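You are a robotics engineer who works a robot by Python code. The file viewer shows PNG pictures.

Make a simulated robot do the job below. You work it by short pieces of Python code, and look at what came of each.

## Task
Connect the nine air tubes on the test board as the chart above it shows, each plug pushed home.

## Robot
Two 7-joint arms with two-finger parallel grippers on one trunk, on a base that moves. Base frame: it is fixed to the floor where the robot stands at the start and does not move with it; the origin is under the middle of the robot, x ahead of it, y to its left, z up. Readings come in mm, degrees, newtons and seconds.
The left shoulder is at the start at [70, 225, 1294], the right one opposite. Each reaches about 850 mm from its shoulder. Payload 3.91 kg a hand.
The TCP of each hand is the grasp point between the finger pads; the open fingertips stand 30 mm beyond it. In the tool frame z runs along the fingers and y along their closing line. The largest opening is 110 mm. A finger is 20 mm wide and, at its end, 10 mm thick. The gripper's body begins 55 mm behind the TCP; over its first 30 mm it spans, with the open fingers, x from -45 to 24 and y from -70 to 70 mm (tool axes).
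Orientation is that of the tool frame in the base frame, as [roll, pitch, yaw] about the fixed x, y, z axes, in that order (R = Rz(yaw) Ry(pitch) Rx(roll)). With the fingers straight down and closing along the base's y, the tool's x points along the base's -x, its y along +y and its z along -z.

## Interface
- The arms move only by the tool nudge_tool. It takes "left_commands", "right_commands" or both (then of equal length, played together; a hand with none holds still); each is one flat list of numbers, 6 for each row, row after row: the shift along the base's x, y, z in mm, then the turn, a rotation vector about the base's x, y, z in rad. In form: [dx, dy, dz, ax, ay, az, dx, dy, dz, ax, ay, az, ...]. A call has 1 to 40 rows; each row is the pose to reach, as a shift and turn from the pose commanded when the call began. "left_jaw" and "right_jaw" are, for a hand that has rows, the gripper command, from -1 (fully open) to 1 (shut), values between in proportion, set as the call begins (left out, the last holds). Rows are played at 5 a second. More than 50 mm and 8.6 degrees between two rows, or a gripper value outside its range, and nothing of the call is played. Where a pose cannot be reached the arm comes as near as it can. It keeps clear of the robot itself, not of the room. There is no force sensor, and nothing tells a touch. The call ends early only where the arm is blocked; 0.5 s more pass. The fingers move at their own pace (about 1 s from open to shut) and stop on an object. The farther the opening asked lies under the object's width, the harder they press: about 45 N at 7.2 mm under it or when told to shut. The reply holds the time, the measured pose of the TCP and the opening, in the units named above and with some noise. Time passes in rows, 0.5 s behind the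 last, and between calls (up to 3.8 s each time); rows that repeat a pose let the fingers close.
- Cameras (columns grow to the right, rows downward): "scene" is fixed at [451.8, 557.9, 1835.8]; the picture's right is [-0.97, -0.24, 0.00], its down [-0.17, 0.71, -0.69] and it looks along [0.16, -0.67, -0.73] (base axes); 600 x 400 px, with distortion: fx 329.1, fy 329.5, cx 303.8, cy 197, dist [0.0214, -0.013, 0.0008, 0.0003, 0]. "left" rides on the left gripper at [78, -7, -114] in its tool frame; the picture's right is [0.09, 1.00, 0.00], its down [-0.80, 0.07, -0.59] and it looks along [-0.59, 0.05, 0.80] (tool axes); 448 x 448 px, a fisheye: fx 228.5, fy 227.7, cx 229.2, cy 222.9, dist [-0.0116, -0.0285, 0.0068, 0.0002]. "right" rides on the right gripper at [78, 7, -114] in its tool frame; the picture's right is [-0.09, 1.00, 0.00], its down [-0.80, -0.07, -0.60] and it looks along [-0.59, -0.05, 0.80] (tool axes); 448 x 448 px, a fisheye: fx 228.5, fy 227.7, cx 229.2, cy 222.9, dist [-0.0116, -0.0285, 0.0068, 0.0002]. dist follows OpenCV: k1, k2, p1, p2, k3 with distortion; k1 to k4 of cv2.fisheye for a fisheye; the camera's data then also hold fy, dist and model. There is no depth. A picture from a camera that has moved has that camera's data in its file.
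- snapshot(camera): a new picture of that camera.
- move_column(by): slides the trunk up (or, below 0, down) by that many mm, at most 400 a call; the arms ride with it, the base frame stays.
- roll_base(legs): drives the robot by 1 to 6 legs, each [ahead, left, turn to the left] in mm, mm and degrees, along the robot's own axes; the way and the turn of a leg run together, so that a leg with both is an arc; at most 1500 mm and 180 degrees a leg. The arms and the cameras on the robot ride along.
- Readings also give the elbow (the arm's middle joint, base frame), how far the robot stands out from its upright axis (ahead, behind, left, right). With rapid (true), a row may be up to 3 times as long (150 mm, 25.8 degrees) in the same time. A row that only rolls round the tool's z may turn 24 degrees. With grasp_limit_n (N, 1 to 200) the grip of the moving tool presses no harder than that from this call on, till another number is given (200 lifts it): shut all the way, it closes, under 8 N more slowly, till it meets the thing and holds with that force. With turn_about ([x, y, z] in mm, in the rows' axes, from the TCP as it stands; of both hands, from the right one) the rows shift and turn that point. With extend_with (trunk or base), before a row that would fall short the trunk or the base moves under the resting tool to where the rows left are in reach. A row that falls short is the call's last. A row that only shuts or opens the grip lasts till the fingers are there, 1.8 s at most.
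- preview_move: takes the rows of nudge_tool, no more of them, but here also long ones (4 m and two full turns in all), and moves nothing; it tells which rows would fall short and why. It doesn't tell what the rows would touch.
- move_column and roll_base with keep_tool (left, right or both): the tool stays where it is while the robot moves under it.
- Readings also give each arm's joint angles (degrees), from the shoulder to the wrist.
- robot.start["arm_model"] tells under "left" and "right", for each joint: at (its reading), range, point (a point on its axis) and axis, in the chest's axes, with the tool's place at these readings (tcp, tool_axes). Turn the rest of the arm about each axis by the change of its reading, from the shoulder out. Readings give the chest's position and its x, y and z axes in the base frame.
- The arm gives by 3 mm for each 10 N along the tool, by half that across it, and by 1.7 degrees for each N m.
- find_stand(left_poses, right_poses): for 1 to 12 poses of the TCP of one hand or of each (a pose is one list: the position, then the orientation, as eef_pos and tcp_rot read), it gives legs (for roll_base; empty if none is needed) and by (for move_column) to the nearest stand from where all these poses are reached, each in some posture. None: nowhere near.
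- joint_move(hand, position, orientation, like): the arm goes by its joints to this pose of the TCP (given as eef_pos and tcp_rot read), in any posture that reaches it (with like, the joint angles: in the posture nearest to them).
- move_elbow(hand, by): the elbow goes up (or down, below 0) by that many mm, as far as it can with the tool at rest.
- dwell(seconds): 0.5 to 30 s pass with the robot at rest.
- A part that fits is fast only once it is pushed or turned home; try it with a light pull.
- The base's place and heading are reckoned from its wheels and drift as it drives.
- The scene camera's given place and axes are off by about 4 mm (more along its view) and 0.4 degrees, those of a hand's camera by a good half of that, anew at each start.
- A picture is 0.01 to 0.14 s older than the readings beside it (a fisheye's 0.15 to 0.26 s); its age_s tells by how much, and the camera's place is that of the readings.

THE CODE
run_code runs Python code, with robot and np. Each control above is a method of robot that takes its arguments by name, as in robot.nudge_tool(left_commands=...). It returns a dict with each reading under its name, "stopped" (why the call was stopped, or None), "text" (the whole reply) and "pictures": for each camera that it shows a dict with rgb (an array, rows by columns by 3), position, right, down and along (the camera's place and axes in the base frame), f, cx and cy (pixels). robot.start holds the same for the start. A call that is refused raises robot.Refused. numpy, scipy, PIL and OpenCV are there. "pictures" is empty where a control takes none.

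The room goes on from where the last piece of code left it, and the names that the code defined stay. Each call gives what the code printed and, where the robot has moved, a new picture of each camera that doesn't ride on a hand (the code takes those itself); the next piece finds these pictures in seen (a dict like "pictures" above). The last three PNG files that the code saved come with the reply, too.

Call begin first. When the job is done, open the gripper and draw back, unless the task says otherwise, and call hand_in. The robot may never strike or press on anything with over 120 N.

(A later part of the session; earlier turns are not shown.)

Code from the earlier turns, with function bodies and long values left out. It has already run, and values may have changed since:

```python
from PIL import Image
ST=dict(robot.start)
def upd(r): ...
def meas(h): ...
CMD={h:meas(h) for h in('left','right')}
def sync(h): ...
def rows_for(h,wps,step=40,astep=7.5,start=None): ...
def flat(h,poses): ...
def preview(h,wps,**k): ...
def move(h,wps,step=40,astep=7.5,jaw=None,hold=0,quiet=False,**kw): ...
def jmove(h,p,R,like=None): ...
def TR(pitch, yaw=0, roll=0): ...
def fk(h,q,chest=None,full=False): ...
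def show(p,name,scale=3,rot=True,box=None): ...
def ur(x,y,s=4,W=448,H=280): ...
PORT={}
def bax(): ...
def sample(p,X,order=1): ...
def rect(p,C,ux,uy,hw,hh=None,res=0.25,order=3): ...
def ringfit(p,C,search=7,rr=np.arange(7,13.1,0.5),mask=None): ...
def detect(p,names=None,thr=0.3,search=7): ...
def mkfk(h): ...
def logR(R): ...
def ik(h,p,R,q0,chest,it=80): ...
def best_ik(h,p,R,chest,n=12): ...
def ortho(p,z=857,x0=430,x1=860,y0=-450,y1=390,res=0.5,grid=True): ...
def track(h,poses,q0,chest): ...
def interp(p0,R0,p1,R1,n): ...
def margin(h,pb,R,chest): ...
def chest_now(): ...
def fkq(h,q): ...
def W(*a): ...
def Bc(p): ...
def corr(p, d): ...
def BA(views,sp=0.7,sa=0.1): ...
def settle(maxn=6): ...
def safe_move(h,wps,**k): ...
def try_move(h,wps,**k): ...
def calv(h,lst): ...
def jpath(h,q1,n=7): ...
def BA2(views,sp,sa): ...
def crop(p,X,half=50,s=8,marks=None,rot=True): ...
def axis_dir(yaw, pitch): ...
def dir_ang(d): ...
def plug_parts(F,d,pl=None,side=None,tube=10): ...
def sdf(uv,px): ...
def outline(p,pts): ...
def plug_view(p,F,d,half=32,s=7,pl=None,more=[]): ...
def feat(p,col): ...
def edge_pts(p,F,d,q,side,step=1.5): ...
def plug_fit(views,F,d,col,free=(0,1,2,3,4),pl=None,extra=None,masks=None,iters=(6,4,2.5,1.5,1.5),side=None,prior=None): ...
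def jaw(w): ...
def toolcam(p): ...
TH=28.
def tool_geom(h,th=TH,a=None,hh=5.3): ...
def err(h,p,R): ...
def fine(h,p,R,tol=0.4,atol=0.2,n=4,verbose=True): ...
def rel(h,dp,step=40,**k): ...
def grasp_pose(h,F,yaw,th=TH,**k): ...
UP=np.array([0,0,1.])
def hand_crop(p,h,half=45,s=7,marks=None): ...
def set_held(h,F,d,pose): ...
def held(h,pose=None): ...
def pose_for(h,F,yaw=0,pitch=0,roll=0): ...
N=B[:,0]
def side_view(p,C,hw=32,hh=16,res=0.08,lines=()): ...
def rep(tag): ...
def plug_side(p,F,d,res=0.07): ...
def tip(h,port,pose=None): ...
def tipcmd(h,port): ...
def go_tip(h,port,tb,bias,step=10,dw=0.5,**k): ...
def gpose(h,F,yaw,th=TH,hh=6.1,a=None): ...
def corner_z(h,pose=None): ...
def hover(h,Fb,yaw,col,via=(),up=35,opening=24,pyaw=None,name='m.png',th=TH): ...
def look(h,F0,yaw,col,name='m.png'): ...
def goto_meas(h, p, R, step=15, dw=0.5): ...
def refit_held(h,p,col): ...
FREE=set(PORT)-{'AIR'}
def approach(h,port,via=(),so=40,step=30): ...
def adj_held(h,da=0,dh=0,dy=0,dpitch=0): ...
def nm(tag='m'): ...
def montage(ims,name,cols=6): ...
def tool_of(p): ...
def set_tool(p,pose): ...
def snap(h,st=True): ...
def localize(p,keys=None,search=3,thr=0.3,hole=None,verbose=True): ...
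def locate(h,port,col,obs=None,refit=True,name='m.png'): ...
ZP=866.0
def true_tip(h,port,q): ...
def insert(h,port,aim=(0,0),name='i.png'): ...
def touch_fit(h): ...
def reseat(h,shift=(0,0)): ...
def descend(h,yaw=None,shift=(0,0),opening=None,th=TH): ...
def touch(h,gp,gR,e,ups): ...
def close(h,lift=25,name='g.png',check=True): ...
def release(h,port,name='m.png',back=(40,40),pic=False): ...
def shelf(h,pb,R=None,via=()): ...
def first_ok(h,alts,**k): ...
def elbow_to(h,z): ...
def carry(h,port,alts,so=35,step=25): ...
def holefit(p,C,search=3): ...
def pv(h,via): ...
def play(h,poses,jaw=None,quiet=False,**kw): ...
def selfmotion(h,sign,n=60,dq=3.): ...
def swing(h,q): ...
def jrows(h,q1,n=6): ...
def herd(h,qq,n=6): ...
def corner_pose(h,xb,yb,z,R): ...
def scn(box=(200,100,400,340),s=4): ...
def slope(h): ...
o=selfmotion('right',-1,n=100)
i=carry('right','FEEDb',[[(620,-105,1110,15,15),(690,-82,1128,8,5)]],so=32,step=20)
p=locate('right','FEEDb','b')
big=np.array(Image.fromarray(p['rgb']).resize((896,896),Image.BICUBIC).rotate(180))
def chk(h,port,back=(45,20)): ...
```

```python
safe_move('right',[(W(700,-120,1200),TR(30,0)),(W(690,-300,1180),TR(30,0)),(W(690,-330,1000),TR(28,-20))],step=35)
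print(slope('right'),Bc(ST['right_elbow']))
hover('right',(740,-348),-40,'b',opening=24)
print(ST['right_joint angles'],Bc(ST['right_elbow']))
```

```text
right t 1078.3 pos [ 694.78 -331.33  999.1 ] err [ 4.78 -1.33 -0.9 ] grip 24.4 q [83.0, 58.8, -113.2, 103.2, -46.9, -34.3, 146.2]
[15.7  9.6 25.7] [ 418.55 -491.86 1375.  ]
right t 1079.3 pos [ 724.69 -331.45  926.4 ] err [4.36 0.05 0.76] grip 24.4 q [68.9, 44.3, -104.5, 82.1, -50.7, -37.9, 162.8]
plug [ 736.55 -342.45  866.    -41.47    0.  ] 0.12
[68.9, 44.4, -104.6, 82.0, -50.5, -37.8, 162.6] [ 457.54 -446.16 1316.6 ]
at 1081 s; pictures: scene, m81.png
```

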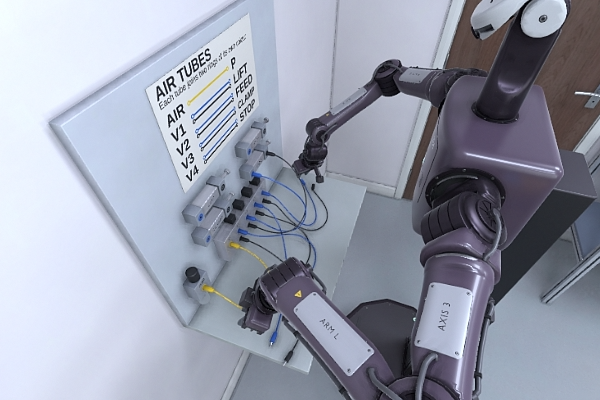

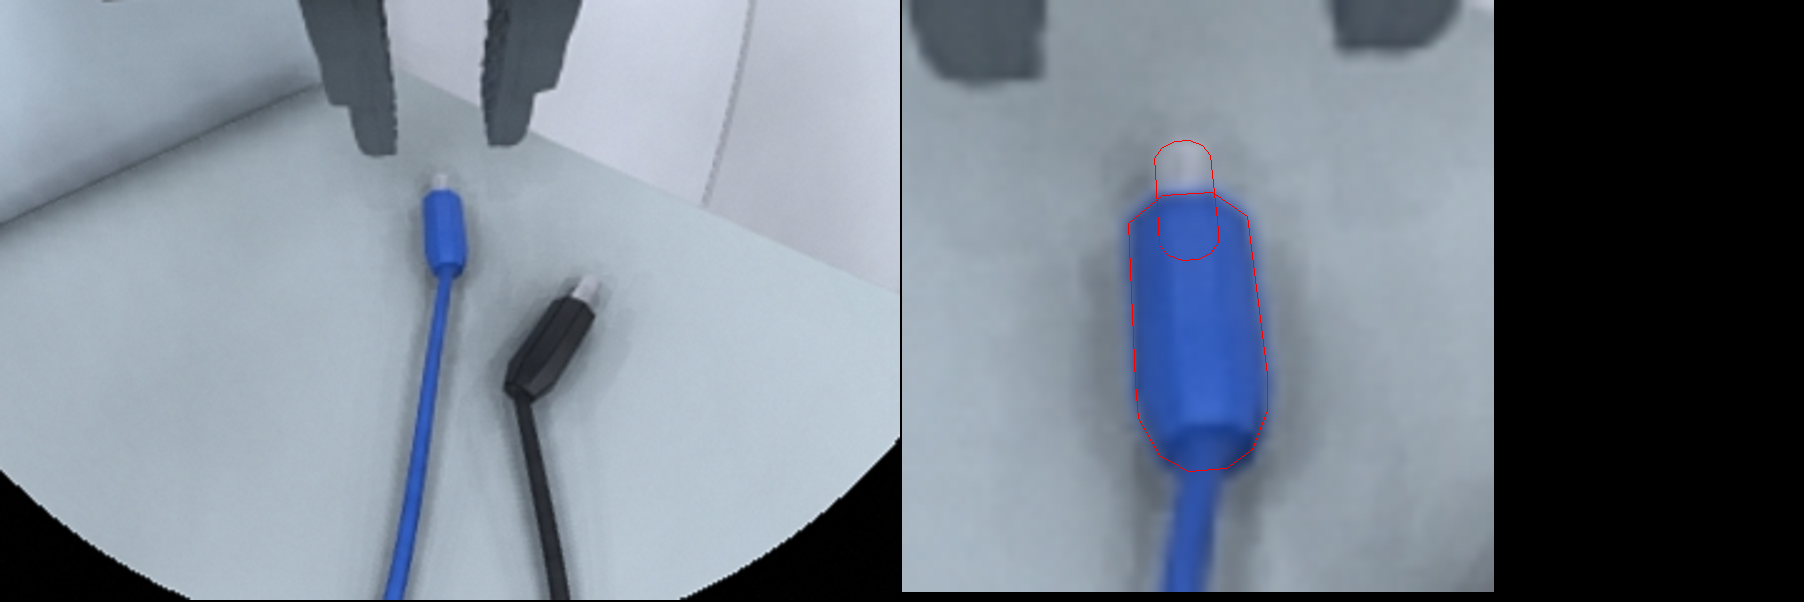

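```python
elbow_to('right',1270)
look('right',W(736.6,-342.5,ZP),-41.5,'b','l.png')
if descend('right'): close('right')
```

```text
elbow None [50.7, 46.5, -77.5, 81.5, -52.4, -47.9, 147.7] [ 422.22 -454.21 1268.5 ]
plug [ 736.42 -342.53  866.    -41.66    0.  ] 0.12
corner z [860.15 861.66 861.67] xy err [-1.52 -1.72]
plug [ 736.84 -342.38  867.85  -41.69    0.  ] in tool: a 22.8 y 1.7 fit 0.13
grip 11.2 11.2
axial refit 1.0 a 23.8
at 1095 s; pictures: scene, l82.png, g83.png
```

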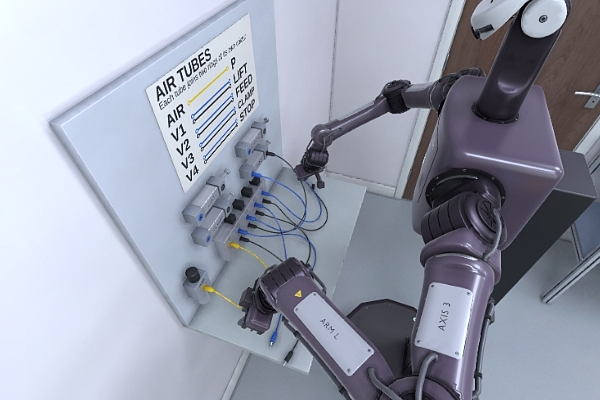

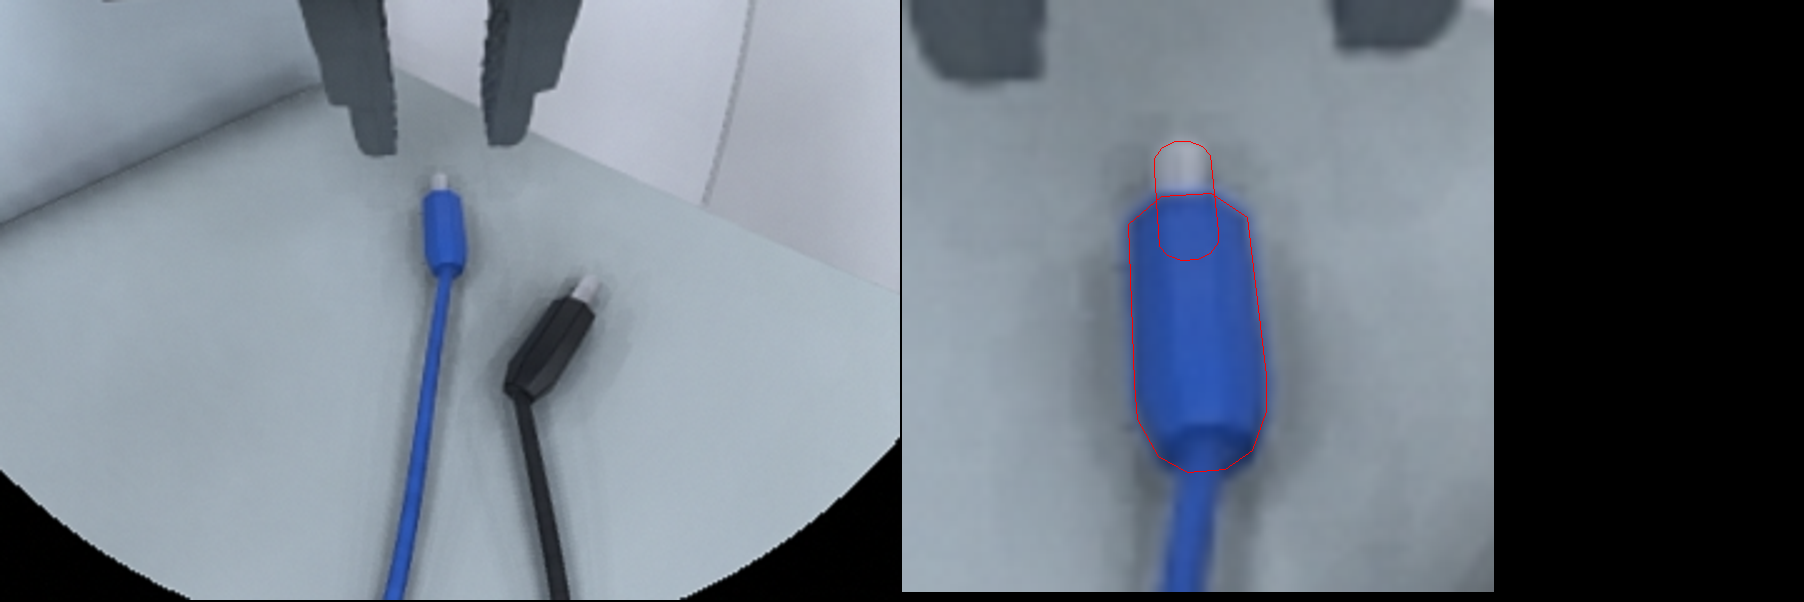

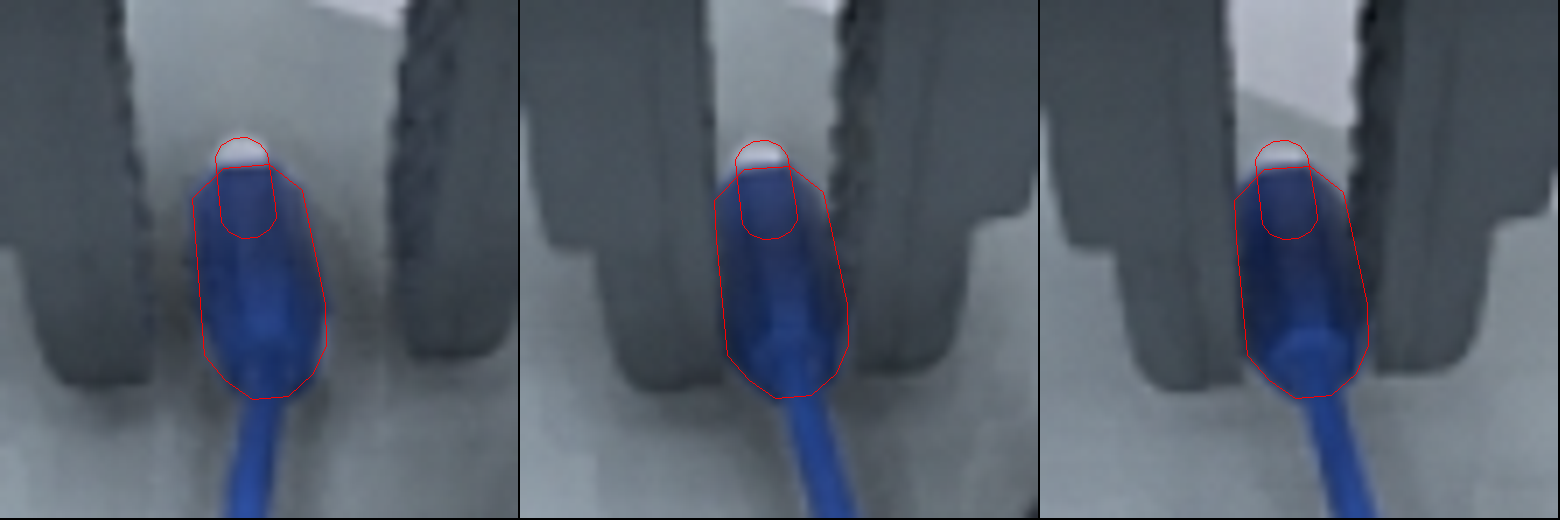

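```python
safe_move('right',pv('right',[(730,-330,960,-25),(715,-310,1060,-5)]),step=20,astep=6.5)
print(slope('right'),Bc(ST['right_elbow']))
elbow_to('right',1370)
i=carry('right','STOPb',[[(705,-270,1160,0,5),(700,-190,1210,0,5),(715,-100,1212,0,0)],[(705,-270,1160,10,15),(700,-190,1210,15,20),(715,-100,1212,10,10)]],so=32,step=18)
print(i,ST['right_joint angles'],Bc(ST['right_elbow']))
p=locate('right','STOPb','b')
big=np.array(Image.fromarray(p['rgb']).resize((896,896),Image.BICUBIC).rotate(180))
montage([big,scn()],'s.png',2)
chk('right','STOPb')
```

```text
right t 1097.8 pos [ 690.5  -309.57 1083.8 ] err [ 4.27 -2.09 -0.32] grip 11.2 q [60.6, 66.9, -71.7, 112.4, -63.3, -33.3, 128.5]
[ 6.  -1.2 21. ] [ 371.24 -515.66 1340.9 ]
elbow None [74.8, 67.7, -87.9, 113.2, -60.1, -30.3, 131.9] [ 374.71 -516.98 1368.6 ]
right t 1103.7 pos [ 745.42  -73.86 1230.3 ] err [4.38 0.72 0.98] grip 11.2 q [112.2, 21.7, -105.9, 98.0, -72.3, -8.1, 165.5]
0 [112.2, 21.7, -105.9, 98.0, -72.3, -8.1, 165.5] [ 514.97 -342.31 1511.8 ]
axial refit -0.4 a 23.4
loc right ['STOPk', 'LIFTk', 'CLAMPk', 'STOPb'] shift [-0.01 -0.21  0.42] [-0.    0.05  0.08] res 0.09
OFF [0.19 0.39 0.38] tip [-15.08  -0.17   0.56] [ 0.1 -0.1]
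every row is in reach
at 1105 s; pictures: scene, m84.png, s85.png
```

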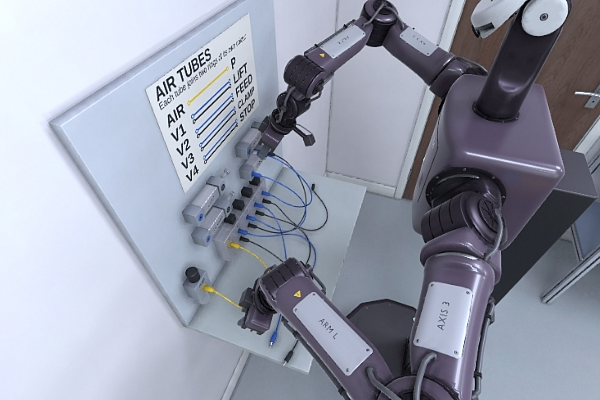

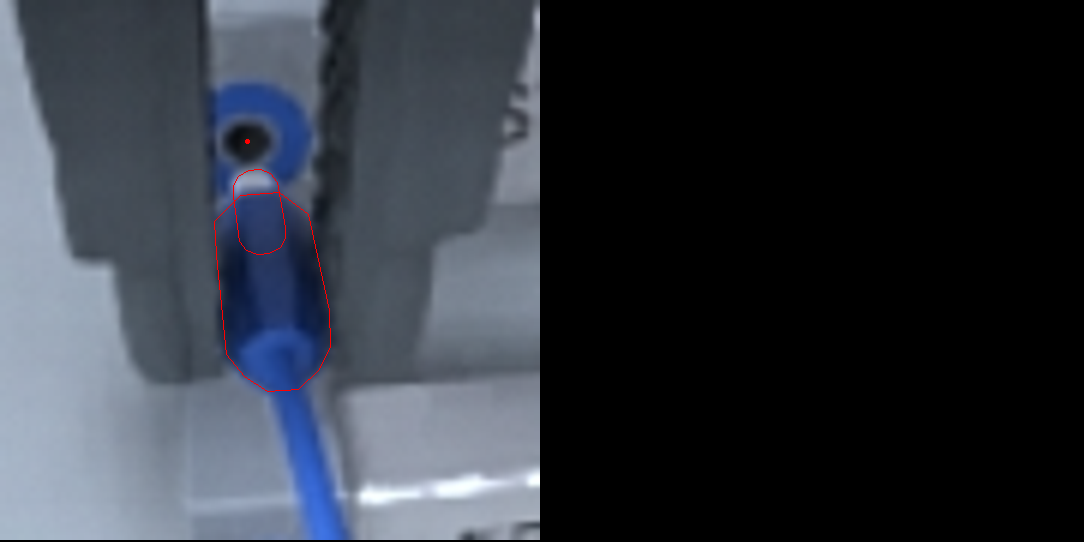

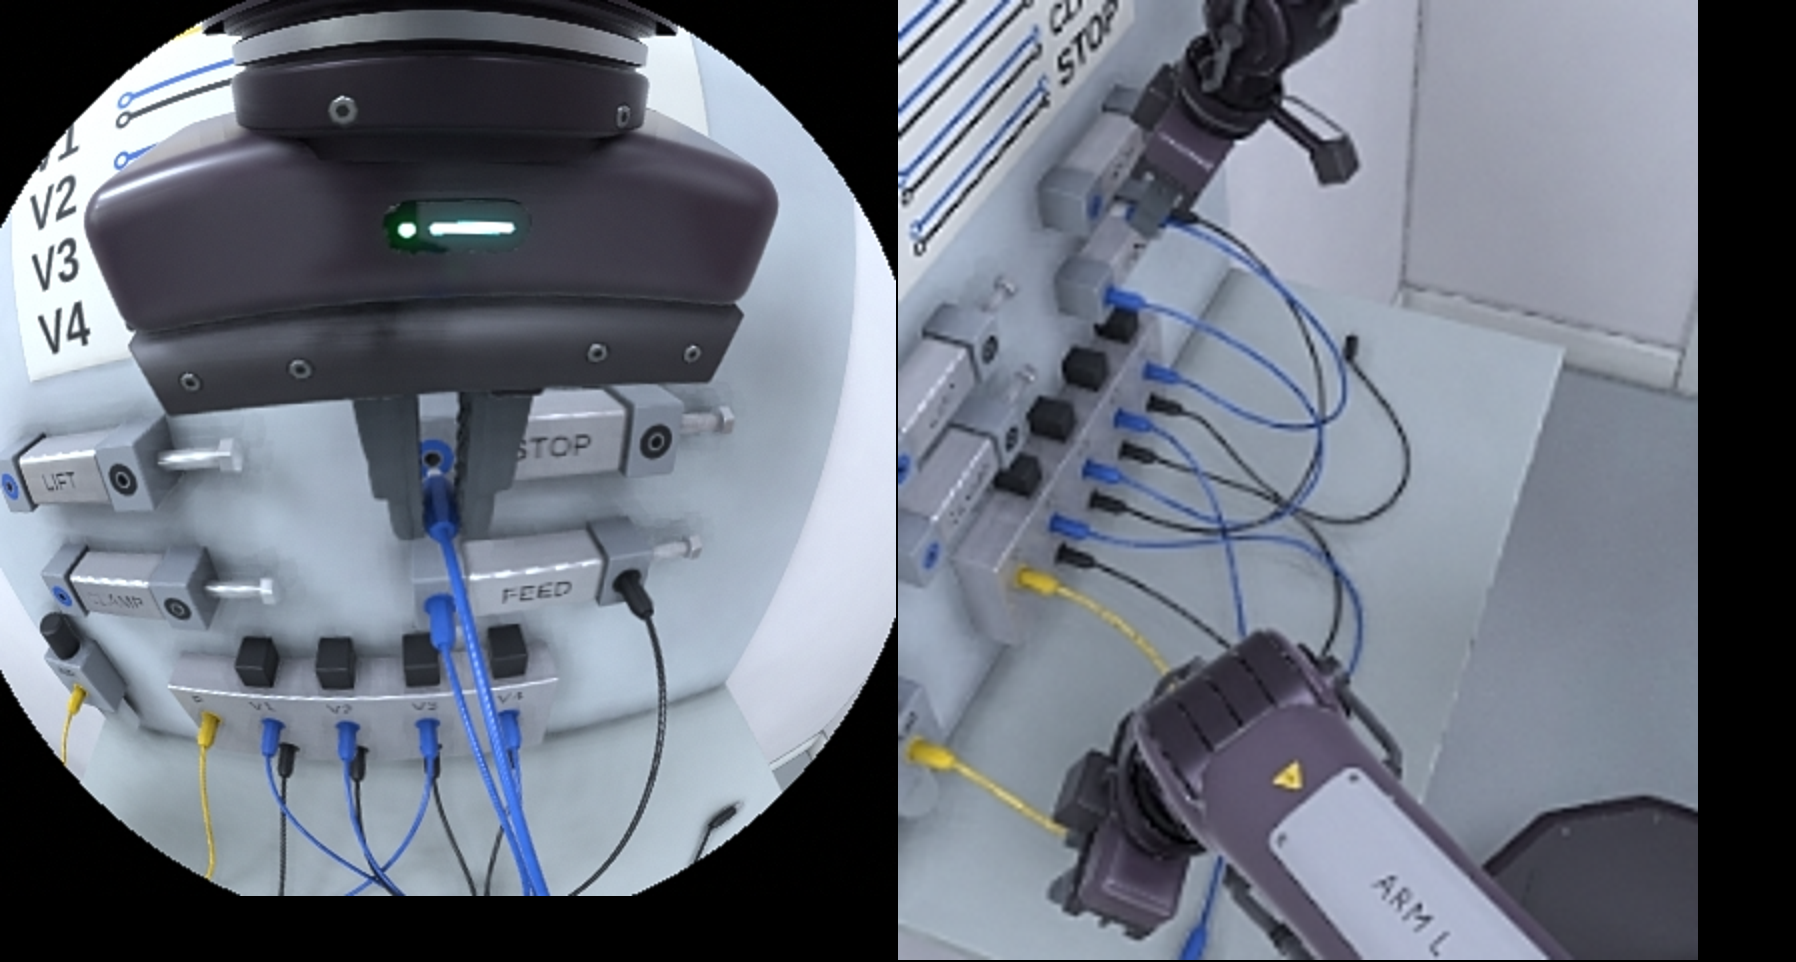

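```python
if insert('right','STOPb'): release('right','STOPb',pic=True,back=(45,20))
```

```text
fix ['STOPk', 'LIFTk', 'CLAMPk', 'STOPb'] [-17.17   0.41  -0.76] [ 3.96 -0.15 -0.59]
 fix ['STOPk', 'LIFTk', 'CLAMPk', 'STOPb'] [-13.91  -0.84   0.56] [ 4.05 -0.99 -0.03]
 fix ['STOPk', 'LIFTk', 'CLAMPk', 'STOPb'] [-10.69   0.66  -1.04] [ 4.32  0.09 -1.35]
enter 0 [(-4.4, -1.5, -1.6), (-1.9, -1.3, 0.3), (1.7, -0.9, -0.4), (1.8, -0.5, 0.7), (5.6, -0.3, 0.0)]
push [ 5.6  6.7  9.4 13.2 13.2] at [13.19 -1.05 -0.66] grip 11.2
pull [12.16 -0.62  0.36]
camera at home [12.52 -0.31 -0.14] ['STOPk', 'LIFTk']
DOUBT
at 1121 s; pictures: scene, i86.png
```

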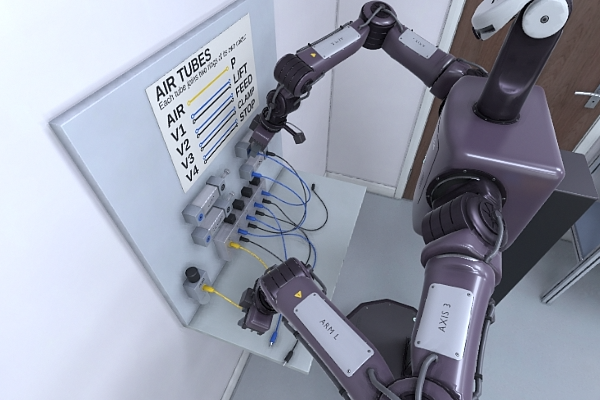

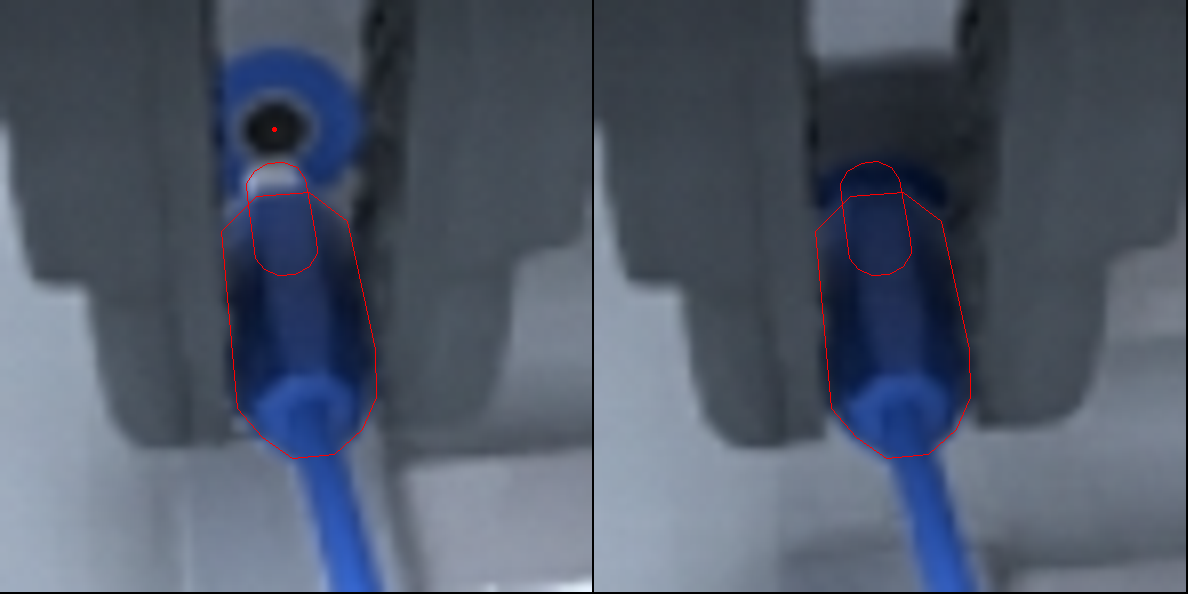

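```python
def retest(h,port,seq=(6.5,0,-4.5,0)):
    keys=[k for k in FREE if k!=port and np.linalg.norm(PORT[k]-PORT[port])<200]
    c0=CMD[h]
    for dx in seq:
        move(h,[(c0[0]+dx*N,c0[1])],step=3,quiet=True); upd(robot.dwell(seconds=0.5)); ts=[tip(h,port)]
        upd(robot.dwell(seconds=0.5)); ts.append(tip(h,port))
        p=snap(h,False); q=localize(p,keys,verbose=False) if keys else p
        print(dx,np.round(np.mean(ts,0),1),'camera',np.round(true_tip(h,port,q),2) if 'det' in q else None)
retest('right','STOPb')
```

```text
6.5 [12.2 -0.8 -0.1] camera [12.52 -0.23 -0.2 ]
0 [12.2 -0.7 -0. ] camera [12.51 -0.27 -0.15]
-4.5 [12.2  0.2 -1.2] camera [12.47 -0.13 -0.07]
0 [12.2  0.3 -1.3] camera [12.47 -0.19 -0.1 ]
at 1128 s; pictures: scene
```

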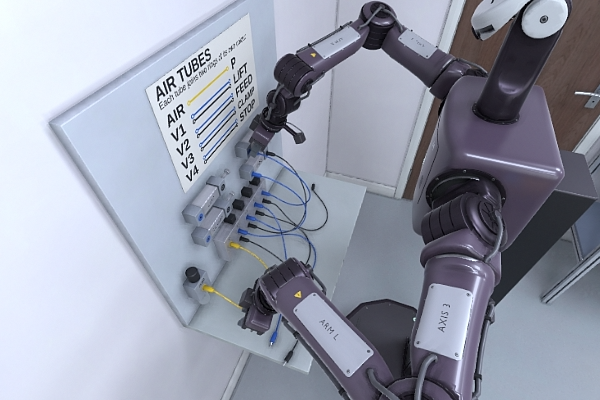

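```python
release('right','STOPb',pic=True,back=(45,20),name='r.png')
safe_move('right',[(W(700,-130,1275),TR(30,0)),(W(690,-310,1240),TR(30,0)),(W(680,-340,1000),TR(30,0))],step=35)
elbow_to('right',1160)
hover('right',(679,-336),-80,'k',via=[(W(680,-335,965),TR(28,-45))],opening=24)
print(ST['right_joint angles'],Bc(ST['right_elbow']))
```

```text
right t 1136.1 pos [ 680.39 -339.3   999.3 ] err [ 0.39  0.7  -0.7 ] grip 24.4 q [89.7, 66.9, -126.1, 107.1, -28.1, -26.3, 117.9]
elbow None [89.6, 66.7, -126.1, 106.8, -28.1, -26.3, 118.0] [ 380.61 -518.42 1394.5 ]
right t 1141.9 pos [ 679.   -310.27  925.3 ] err [ 4.46  0.44 -0.34] grip 24.4 q [25.2, 21.6, -25.3, 71.1, -78.6, -88.8, 173.9]
plug [ 678.68 -335.6   866.    -79.6     0.  ] 0.12
[25.3, 21.5, -25.3, 71.0, -78.7, -88.9, 173.9] [ 387.31 -349.88 1161.2 ]
at 1143 s; pictures: scene, r87.png, m88.png
```

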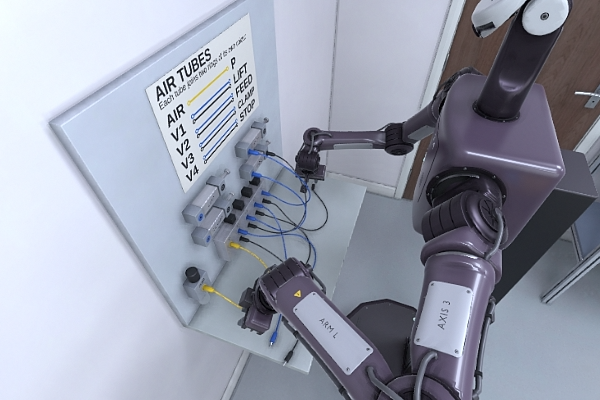

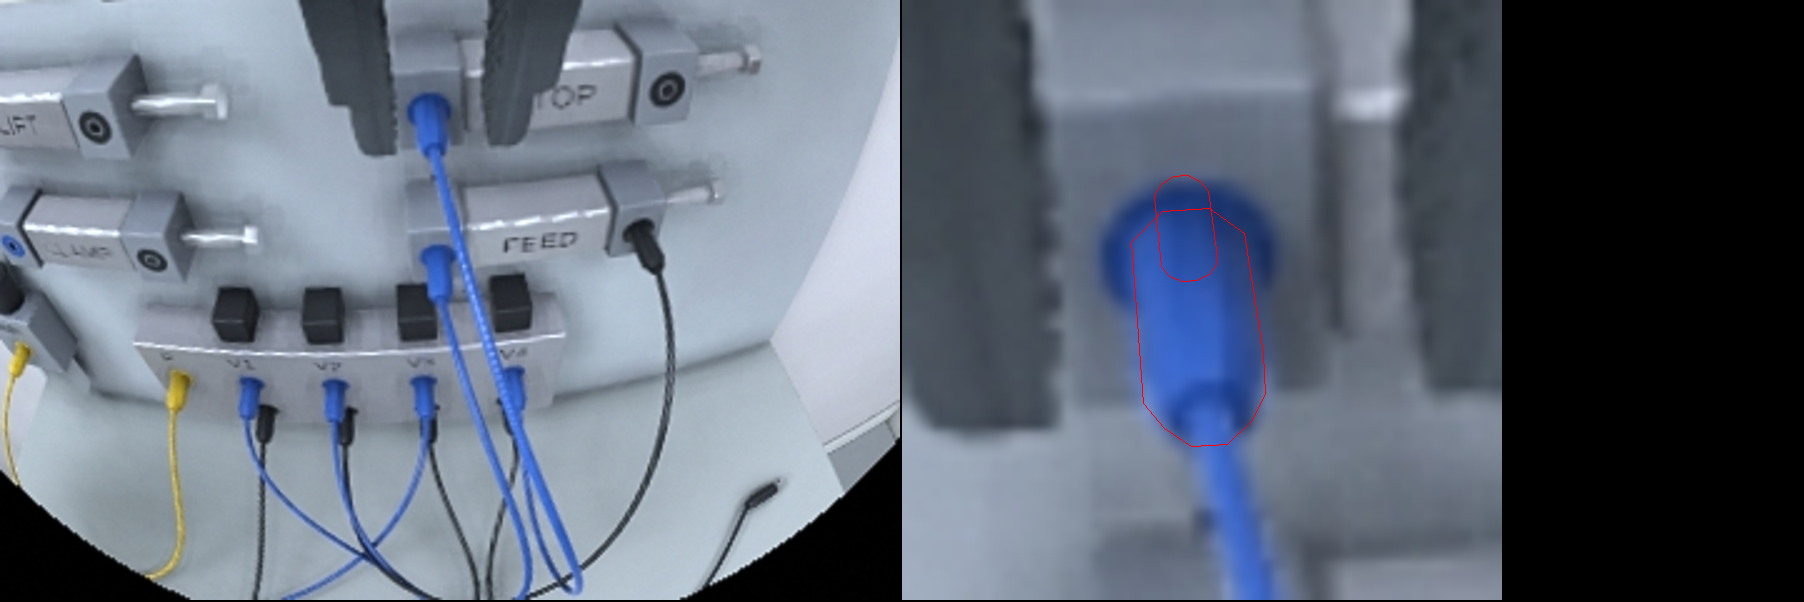

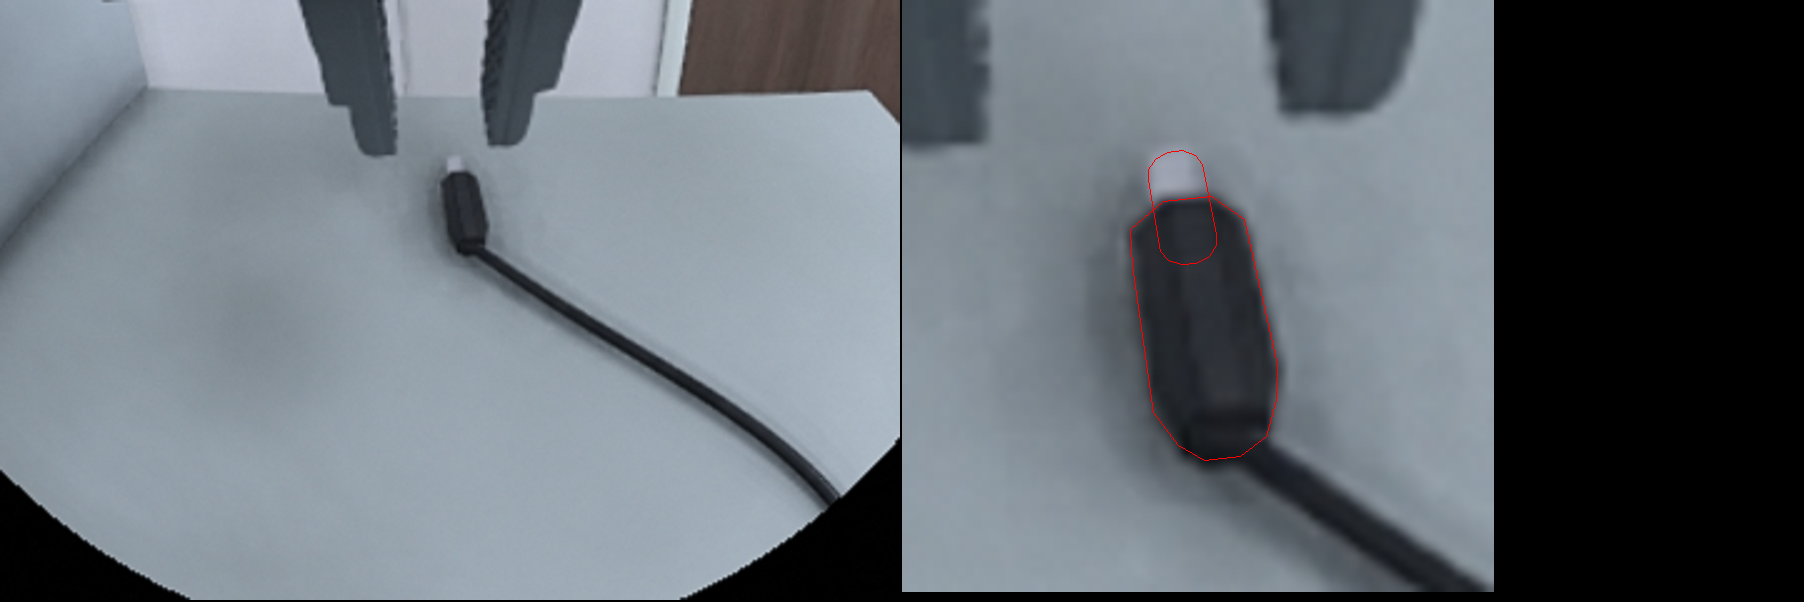

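```python
for s in (1,-1):
    o=selfmotion('right',s,n=100)
    print(s,len(o))
    for qq,m,e in o[::8]+o[-1:]: print(np.round(qq),round(m,1),np.round(e))
gp,gR=gpose('right',W(678.7,-335.6,ZP),-79.6,TH); print(preview('right',[(gp-5*UP,gR)])[:200])
```

```text
1 0
-1 75
[ 25.  21. -25.  72. -77. -89. 172.] 0.2 [ 384. -348. 1159.]
[ 20.  21. -22.  77. -61. -92. 156.] 16.4 [ 363. -349. 1149.]
[ 16.  22. -22.  81. -44. -92. 140.] 22.9 [ 347. -353. 1144.]
[ 14.  23. -25.  83. -26. -92. 125.] 22.7 [ 336. -356. 1142.]
[ 13.  24. -28.  84.  -7. -92. 110.] 22.7 [ 331. -358. 1141.]
[ 14.  24. -32.  84.  11. -92.  95.] 22.7 [ 332. -357. 1141.]
[ 15.  23. -36.  83.  30. -92.  81.] 22.7 [ 337. -353. 1141.]
[ 17.  21. -40.  80.  48. -92.  66.] 22.9 [ 347. -345. 1141.]
[ 19.  19. -42.  76.  65. -91.  50.] 19.2 [ 358. -330. 1141.]
[ 21.  14. -40.  70.  80. -88.  33.] 3.9 [ 369. -308. 1139.]
[ 21.  13. -39.  69.  83. -87.  29.] 0.8 [ 371. -300. 1138.]
every row is in reach
at 1143 s; pictures: scene
```

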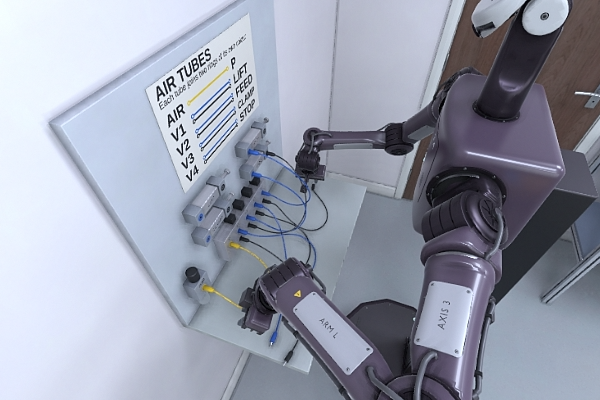

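```python
elbow_to('right',ST['right_elbow'][2]-14)
look('right',W(678.7,-335.6,ZP),-79.6,'k','l.png')
if descend('right'): close('right')
print(ST['right_joint angles'],Bc(ST['right_elbow']))
```

```text
elbow None [21.0, 21.1, -22.1, 75.1, -66.0, -91.4, 160.3] [ 370.05 -347.72 1149.8 ]
plug [ 678.62 -335.35  866.    -79.62    0.  ] 0.12
corner z [862.45 859.15 859.17 859.09] xy err [ 1.23 -0.95]
plug [ 677.88 -333.87  865.97  -79.99    0.  ] in tool: a 20.7 y -2.0 fit 0.13
reseat 859.4671386402847 859.4850359810087 859.4850359810087
plug [ 677.86 -332.88  866.6   -79.9     0.  ] in tool: a 23.7 y 0.3 fit 0.15
grip 11.5 11.3
axial refit 0.2 a 23.9
[17.2, 22.9, -25.0, 78.8, -47.8, -90.1, 145.7] [ 353.08 -355.08 1147.6 ]
at 1161 s; pictures: scene, l89.png, g90.png
```

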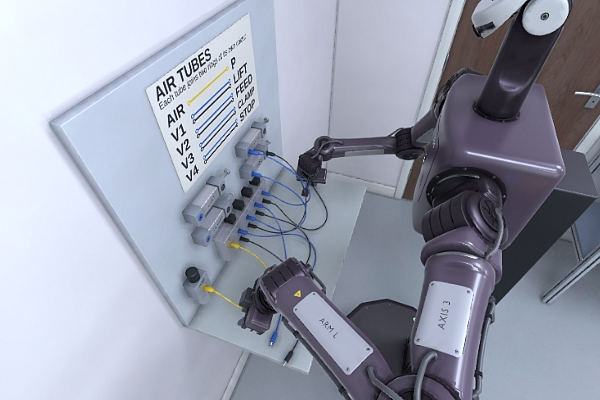

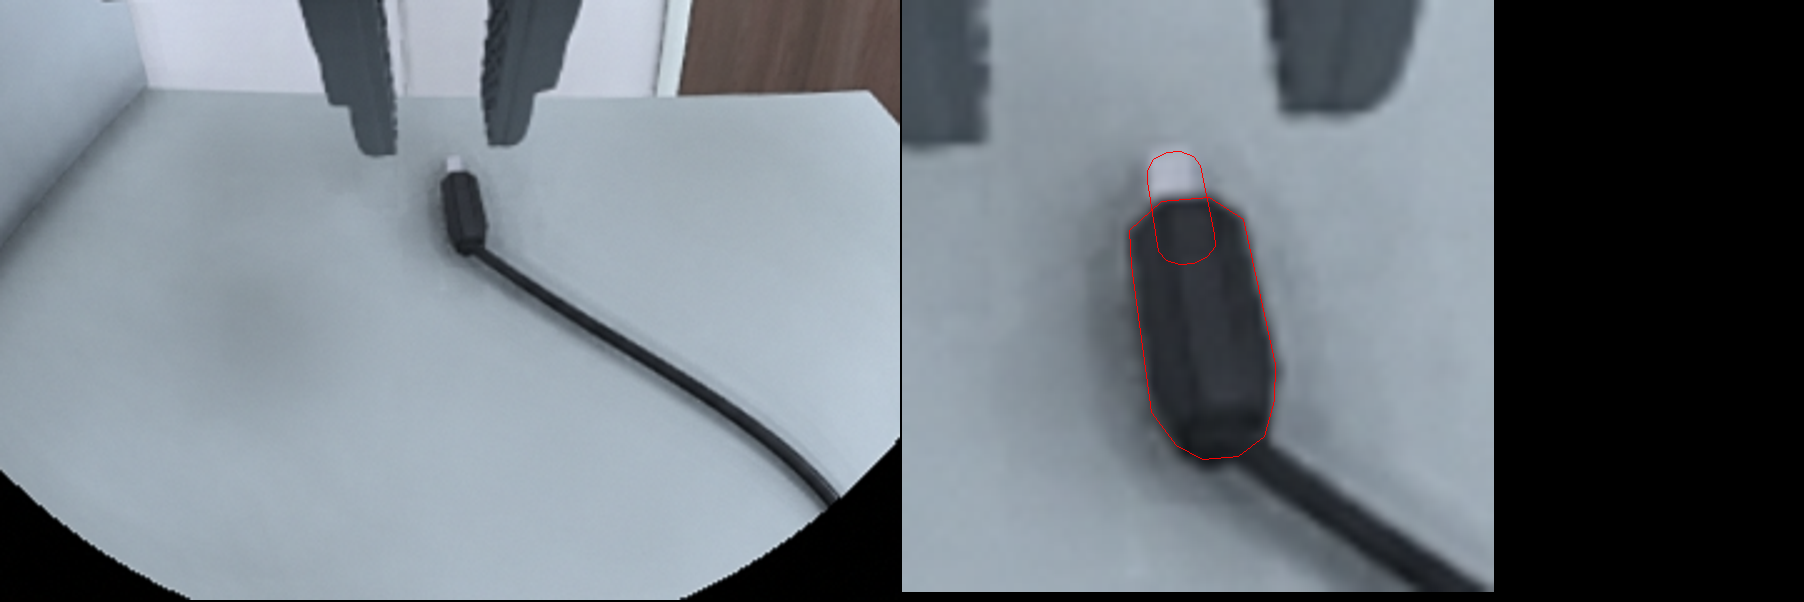

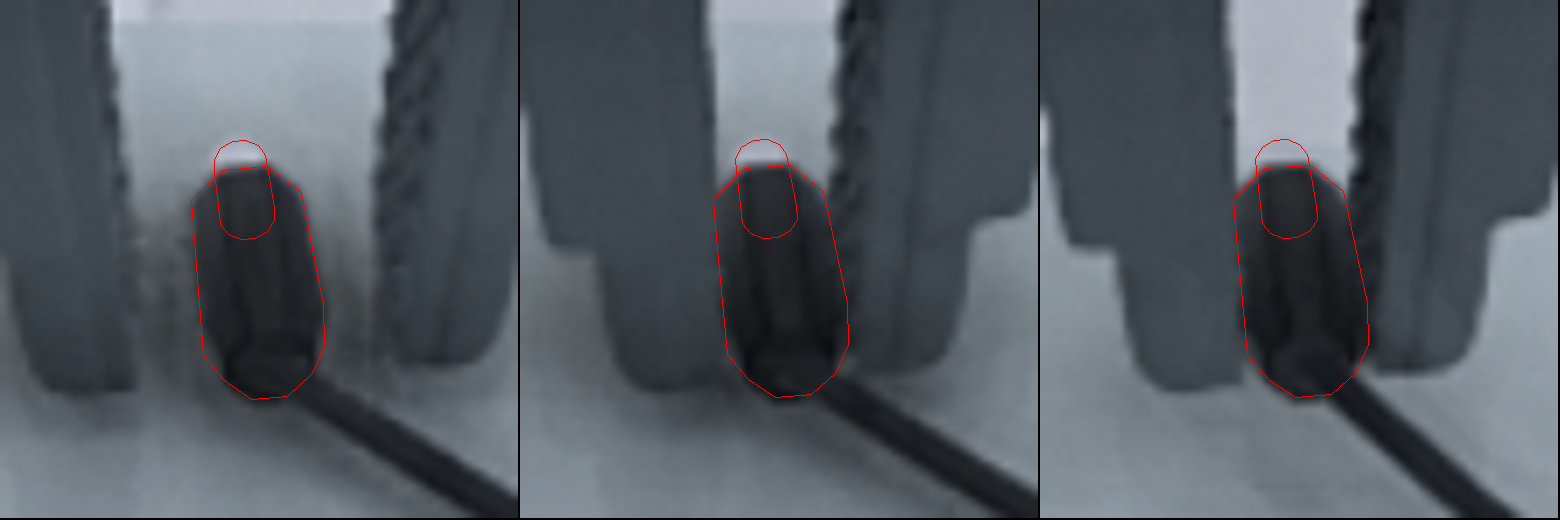

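```python
safe_move('right',pv('right',[(690,-330,930,-45),(700,-310,960,0)]),step=20,astep=6.5)
print(slope('right'),Bc(ST['right_elbow']))
for s in (1,-1):
    o=selfmotion('right',s,n=100)
    print(s,len(o))
    for qq,m,e in o[::12]+o[-1:]: print(np.round(qq),round(m,1),np.round(e))
```

```text
right t 1163.6 pos [ 673.13 -312.65  984.4 ] err [ 2.17 -2.65  0.27] grip 11.3 q [19.0, 59.5, -40.8, 105.2, -45.9, -41.3, 96.7]
[15.2 -8.7 24.5] [ 315.34 -501.18 1260.8 ]
1 48
[ 21.  60. -43. 105. -45. -41.  98.] 38.5 [ 319. -501. 1265.]
[ 41.  66. -69. 106. -41. -36. 107.] 38.2 [ 348. -513. 1310.]
[ 64.  66. -96. 106. -36. -33. 114.] 37.8 [ 373. -514. 1347.]
[  85.   62. -123.  107.  -31.  -29.  122.] 24.3 [ 402. -506. 1387.]
[ 102.   53. -146.  107.  -23.  -26.  132.] 1.0 [ 439. -481. 1433.]
-1 78
[ 17.  59. -39. 105. -46. -42.  96.] 37.7 [ 314. -497. 1256.]
[  3.  45. -15. 105. -51. -50.  81.] 32.8 [ 279. -455. 1195.]
[ -4.  26.   2. 104. -51. -60.  59.] 32.5 [ 251. -378. 1139.]
[ -6.   9.  12. 106. -41. -68.  33.] 31.7 [ 239. -297. 1114.]
[ -6.  -3.  16. 107. -22. -72.   5.] 19.9 [ 236. -236. 1110.]
[ -5. -12.  17. 108.   1. -73. -21.] 11.4 [ 244. -192. 1115.]
[ -1. -19.  18. 107.  23. -72. -48.] 3.5 [ 264. -153. 1125.]
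[  2. -23.  20. 107.  32. -71. -59.] -0.1 [ 278. -136. 1132.]
at 1164 s; pictures: scene
```

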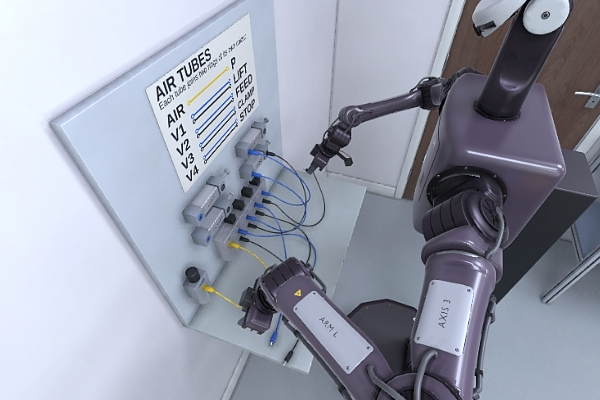

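```python
elbow_to('right',1320)
i=carry('right','STOPk',[[(700,-300,1080,0,0),(700,-260,1170,0,5),(720,-200,1208,0,0)],[(700,-300,1080,5,10),(700,-260,1170,10,20),(720,-200,1208,5,10)]],so=32,step=18)
print(i,ST['right_joint angles'],Bc(ST['right_elbow']))
p=locate('right','STOPk','k')
big=np.array(Image.fromarray(p['rgb']).resize((896,896),Image.BICUBIC).rotate(180))
montage([big,scn()],'s.png',2)
chk('right','STOPk')
```

```text
elbow None [46.7, 65.9, -75.9, 105.7, -39.5, -35.4, 108.6] [ 353.72 -513.83 1317.1 ]
right t 1169.6 pos [ 745.99 -182.49 1229.4 ] err [5.11 2.09 0.07] grip 11.3 q [107.7, 41.5, -101.1, 105.0, -74.1, -12.1, 152.2]
0 [107.7, 41.5, -101.1, 105.0, -74.1, -12.1, 152.2] [ 478.01 -433.27 1478.  ]
axial refit -0.2 a 23.7
loc right ['STOPk'] shift [-0.33 -0.55 -0.6 ] [ 0.01 -0.01 -0.  ] res 0.01
OFF [-0.06 -0.14 -0.95] tip [-13.92   2.15  -1.28] [ 0.  -0.2]
every row is in reach
at 1171 s; pictures: scene, m91.png, s92.png
```

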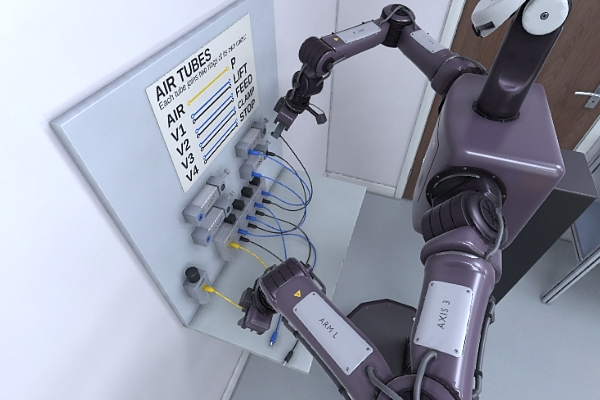

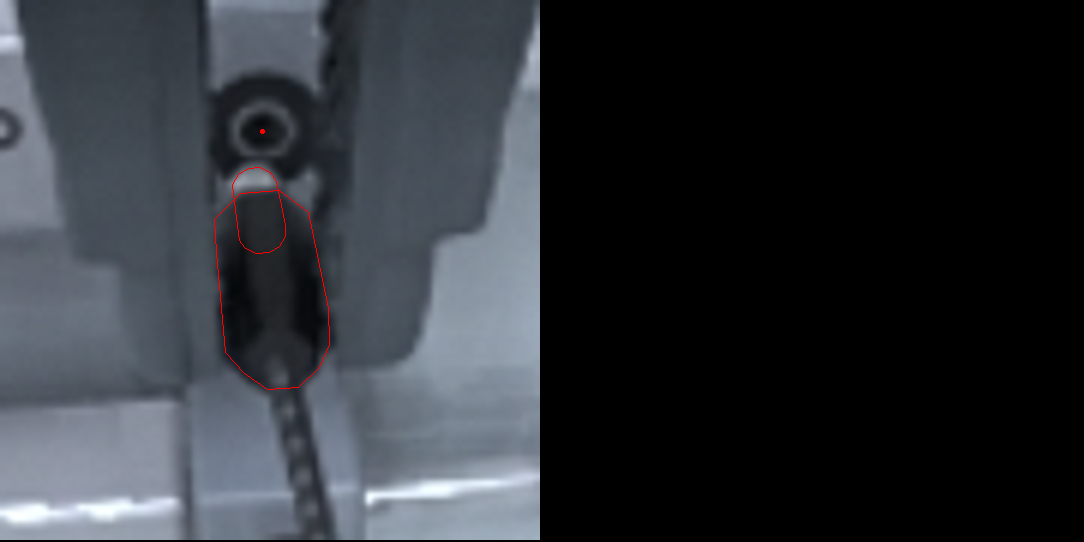

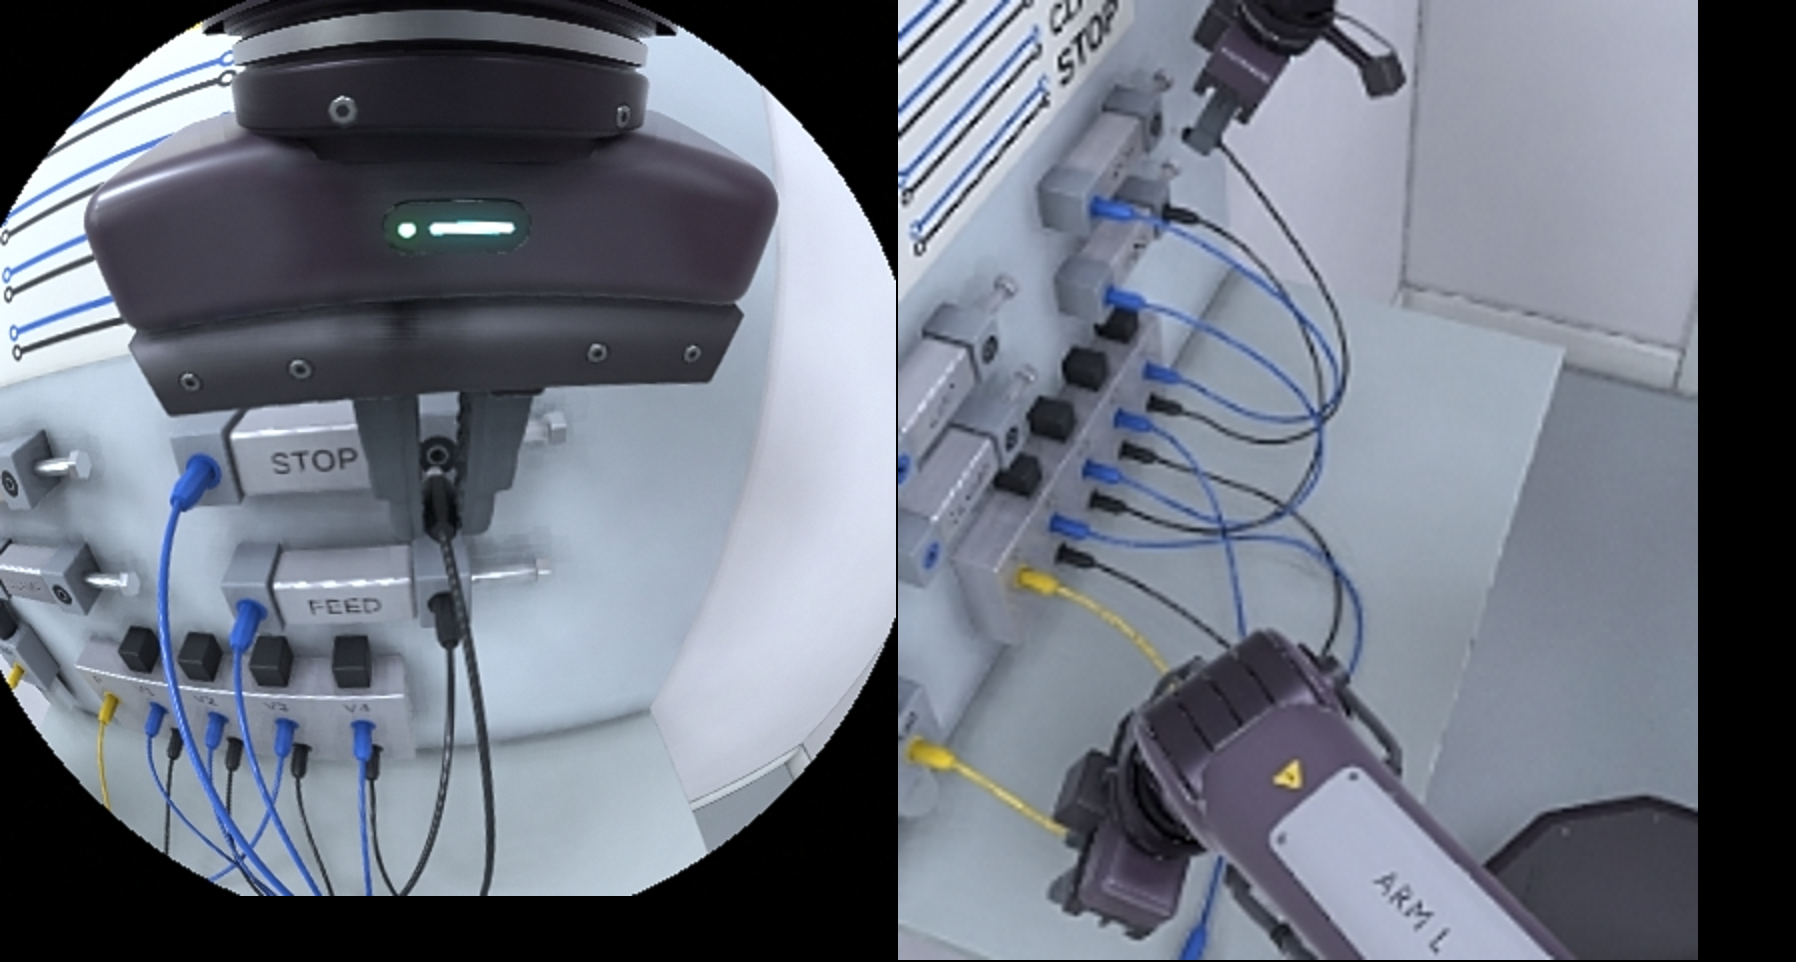

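```python
if insert('right','STOPk'): release('right','STOPk',pic=True,back=(45,20))
```

```text
fix ['STOPk'] [-17.14   0.43   1.1 ] [5.2  2.71 0.77]
 fix ['STOPk'] [-14.07  -1.91  -0.63] [5.13 0.8  0.13]
 fix ['STOPk'] [-11.22  -1.78  -1.01] [ 4.94 -0.02 -0.56]
enter 0 [(-4.5, -1.5, 0.7), (-1.0, -1.8, 2.6), (0.5, -1.3, 2.2), (0.3, -0.9, 0.3), (3.6, -0.6, -1.2), (6.6, -0.6, 0.4)]
push [ 6.9  6.8 11.4 11.5] at [11.47  0.82 -0.03] grip 11.3
pull [11.44  0.83  0.02]
GOOD
at 1193 s; pictures: scene, i93.png, m94.png
```

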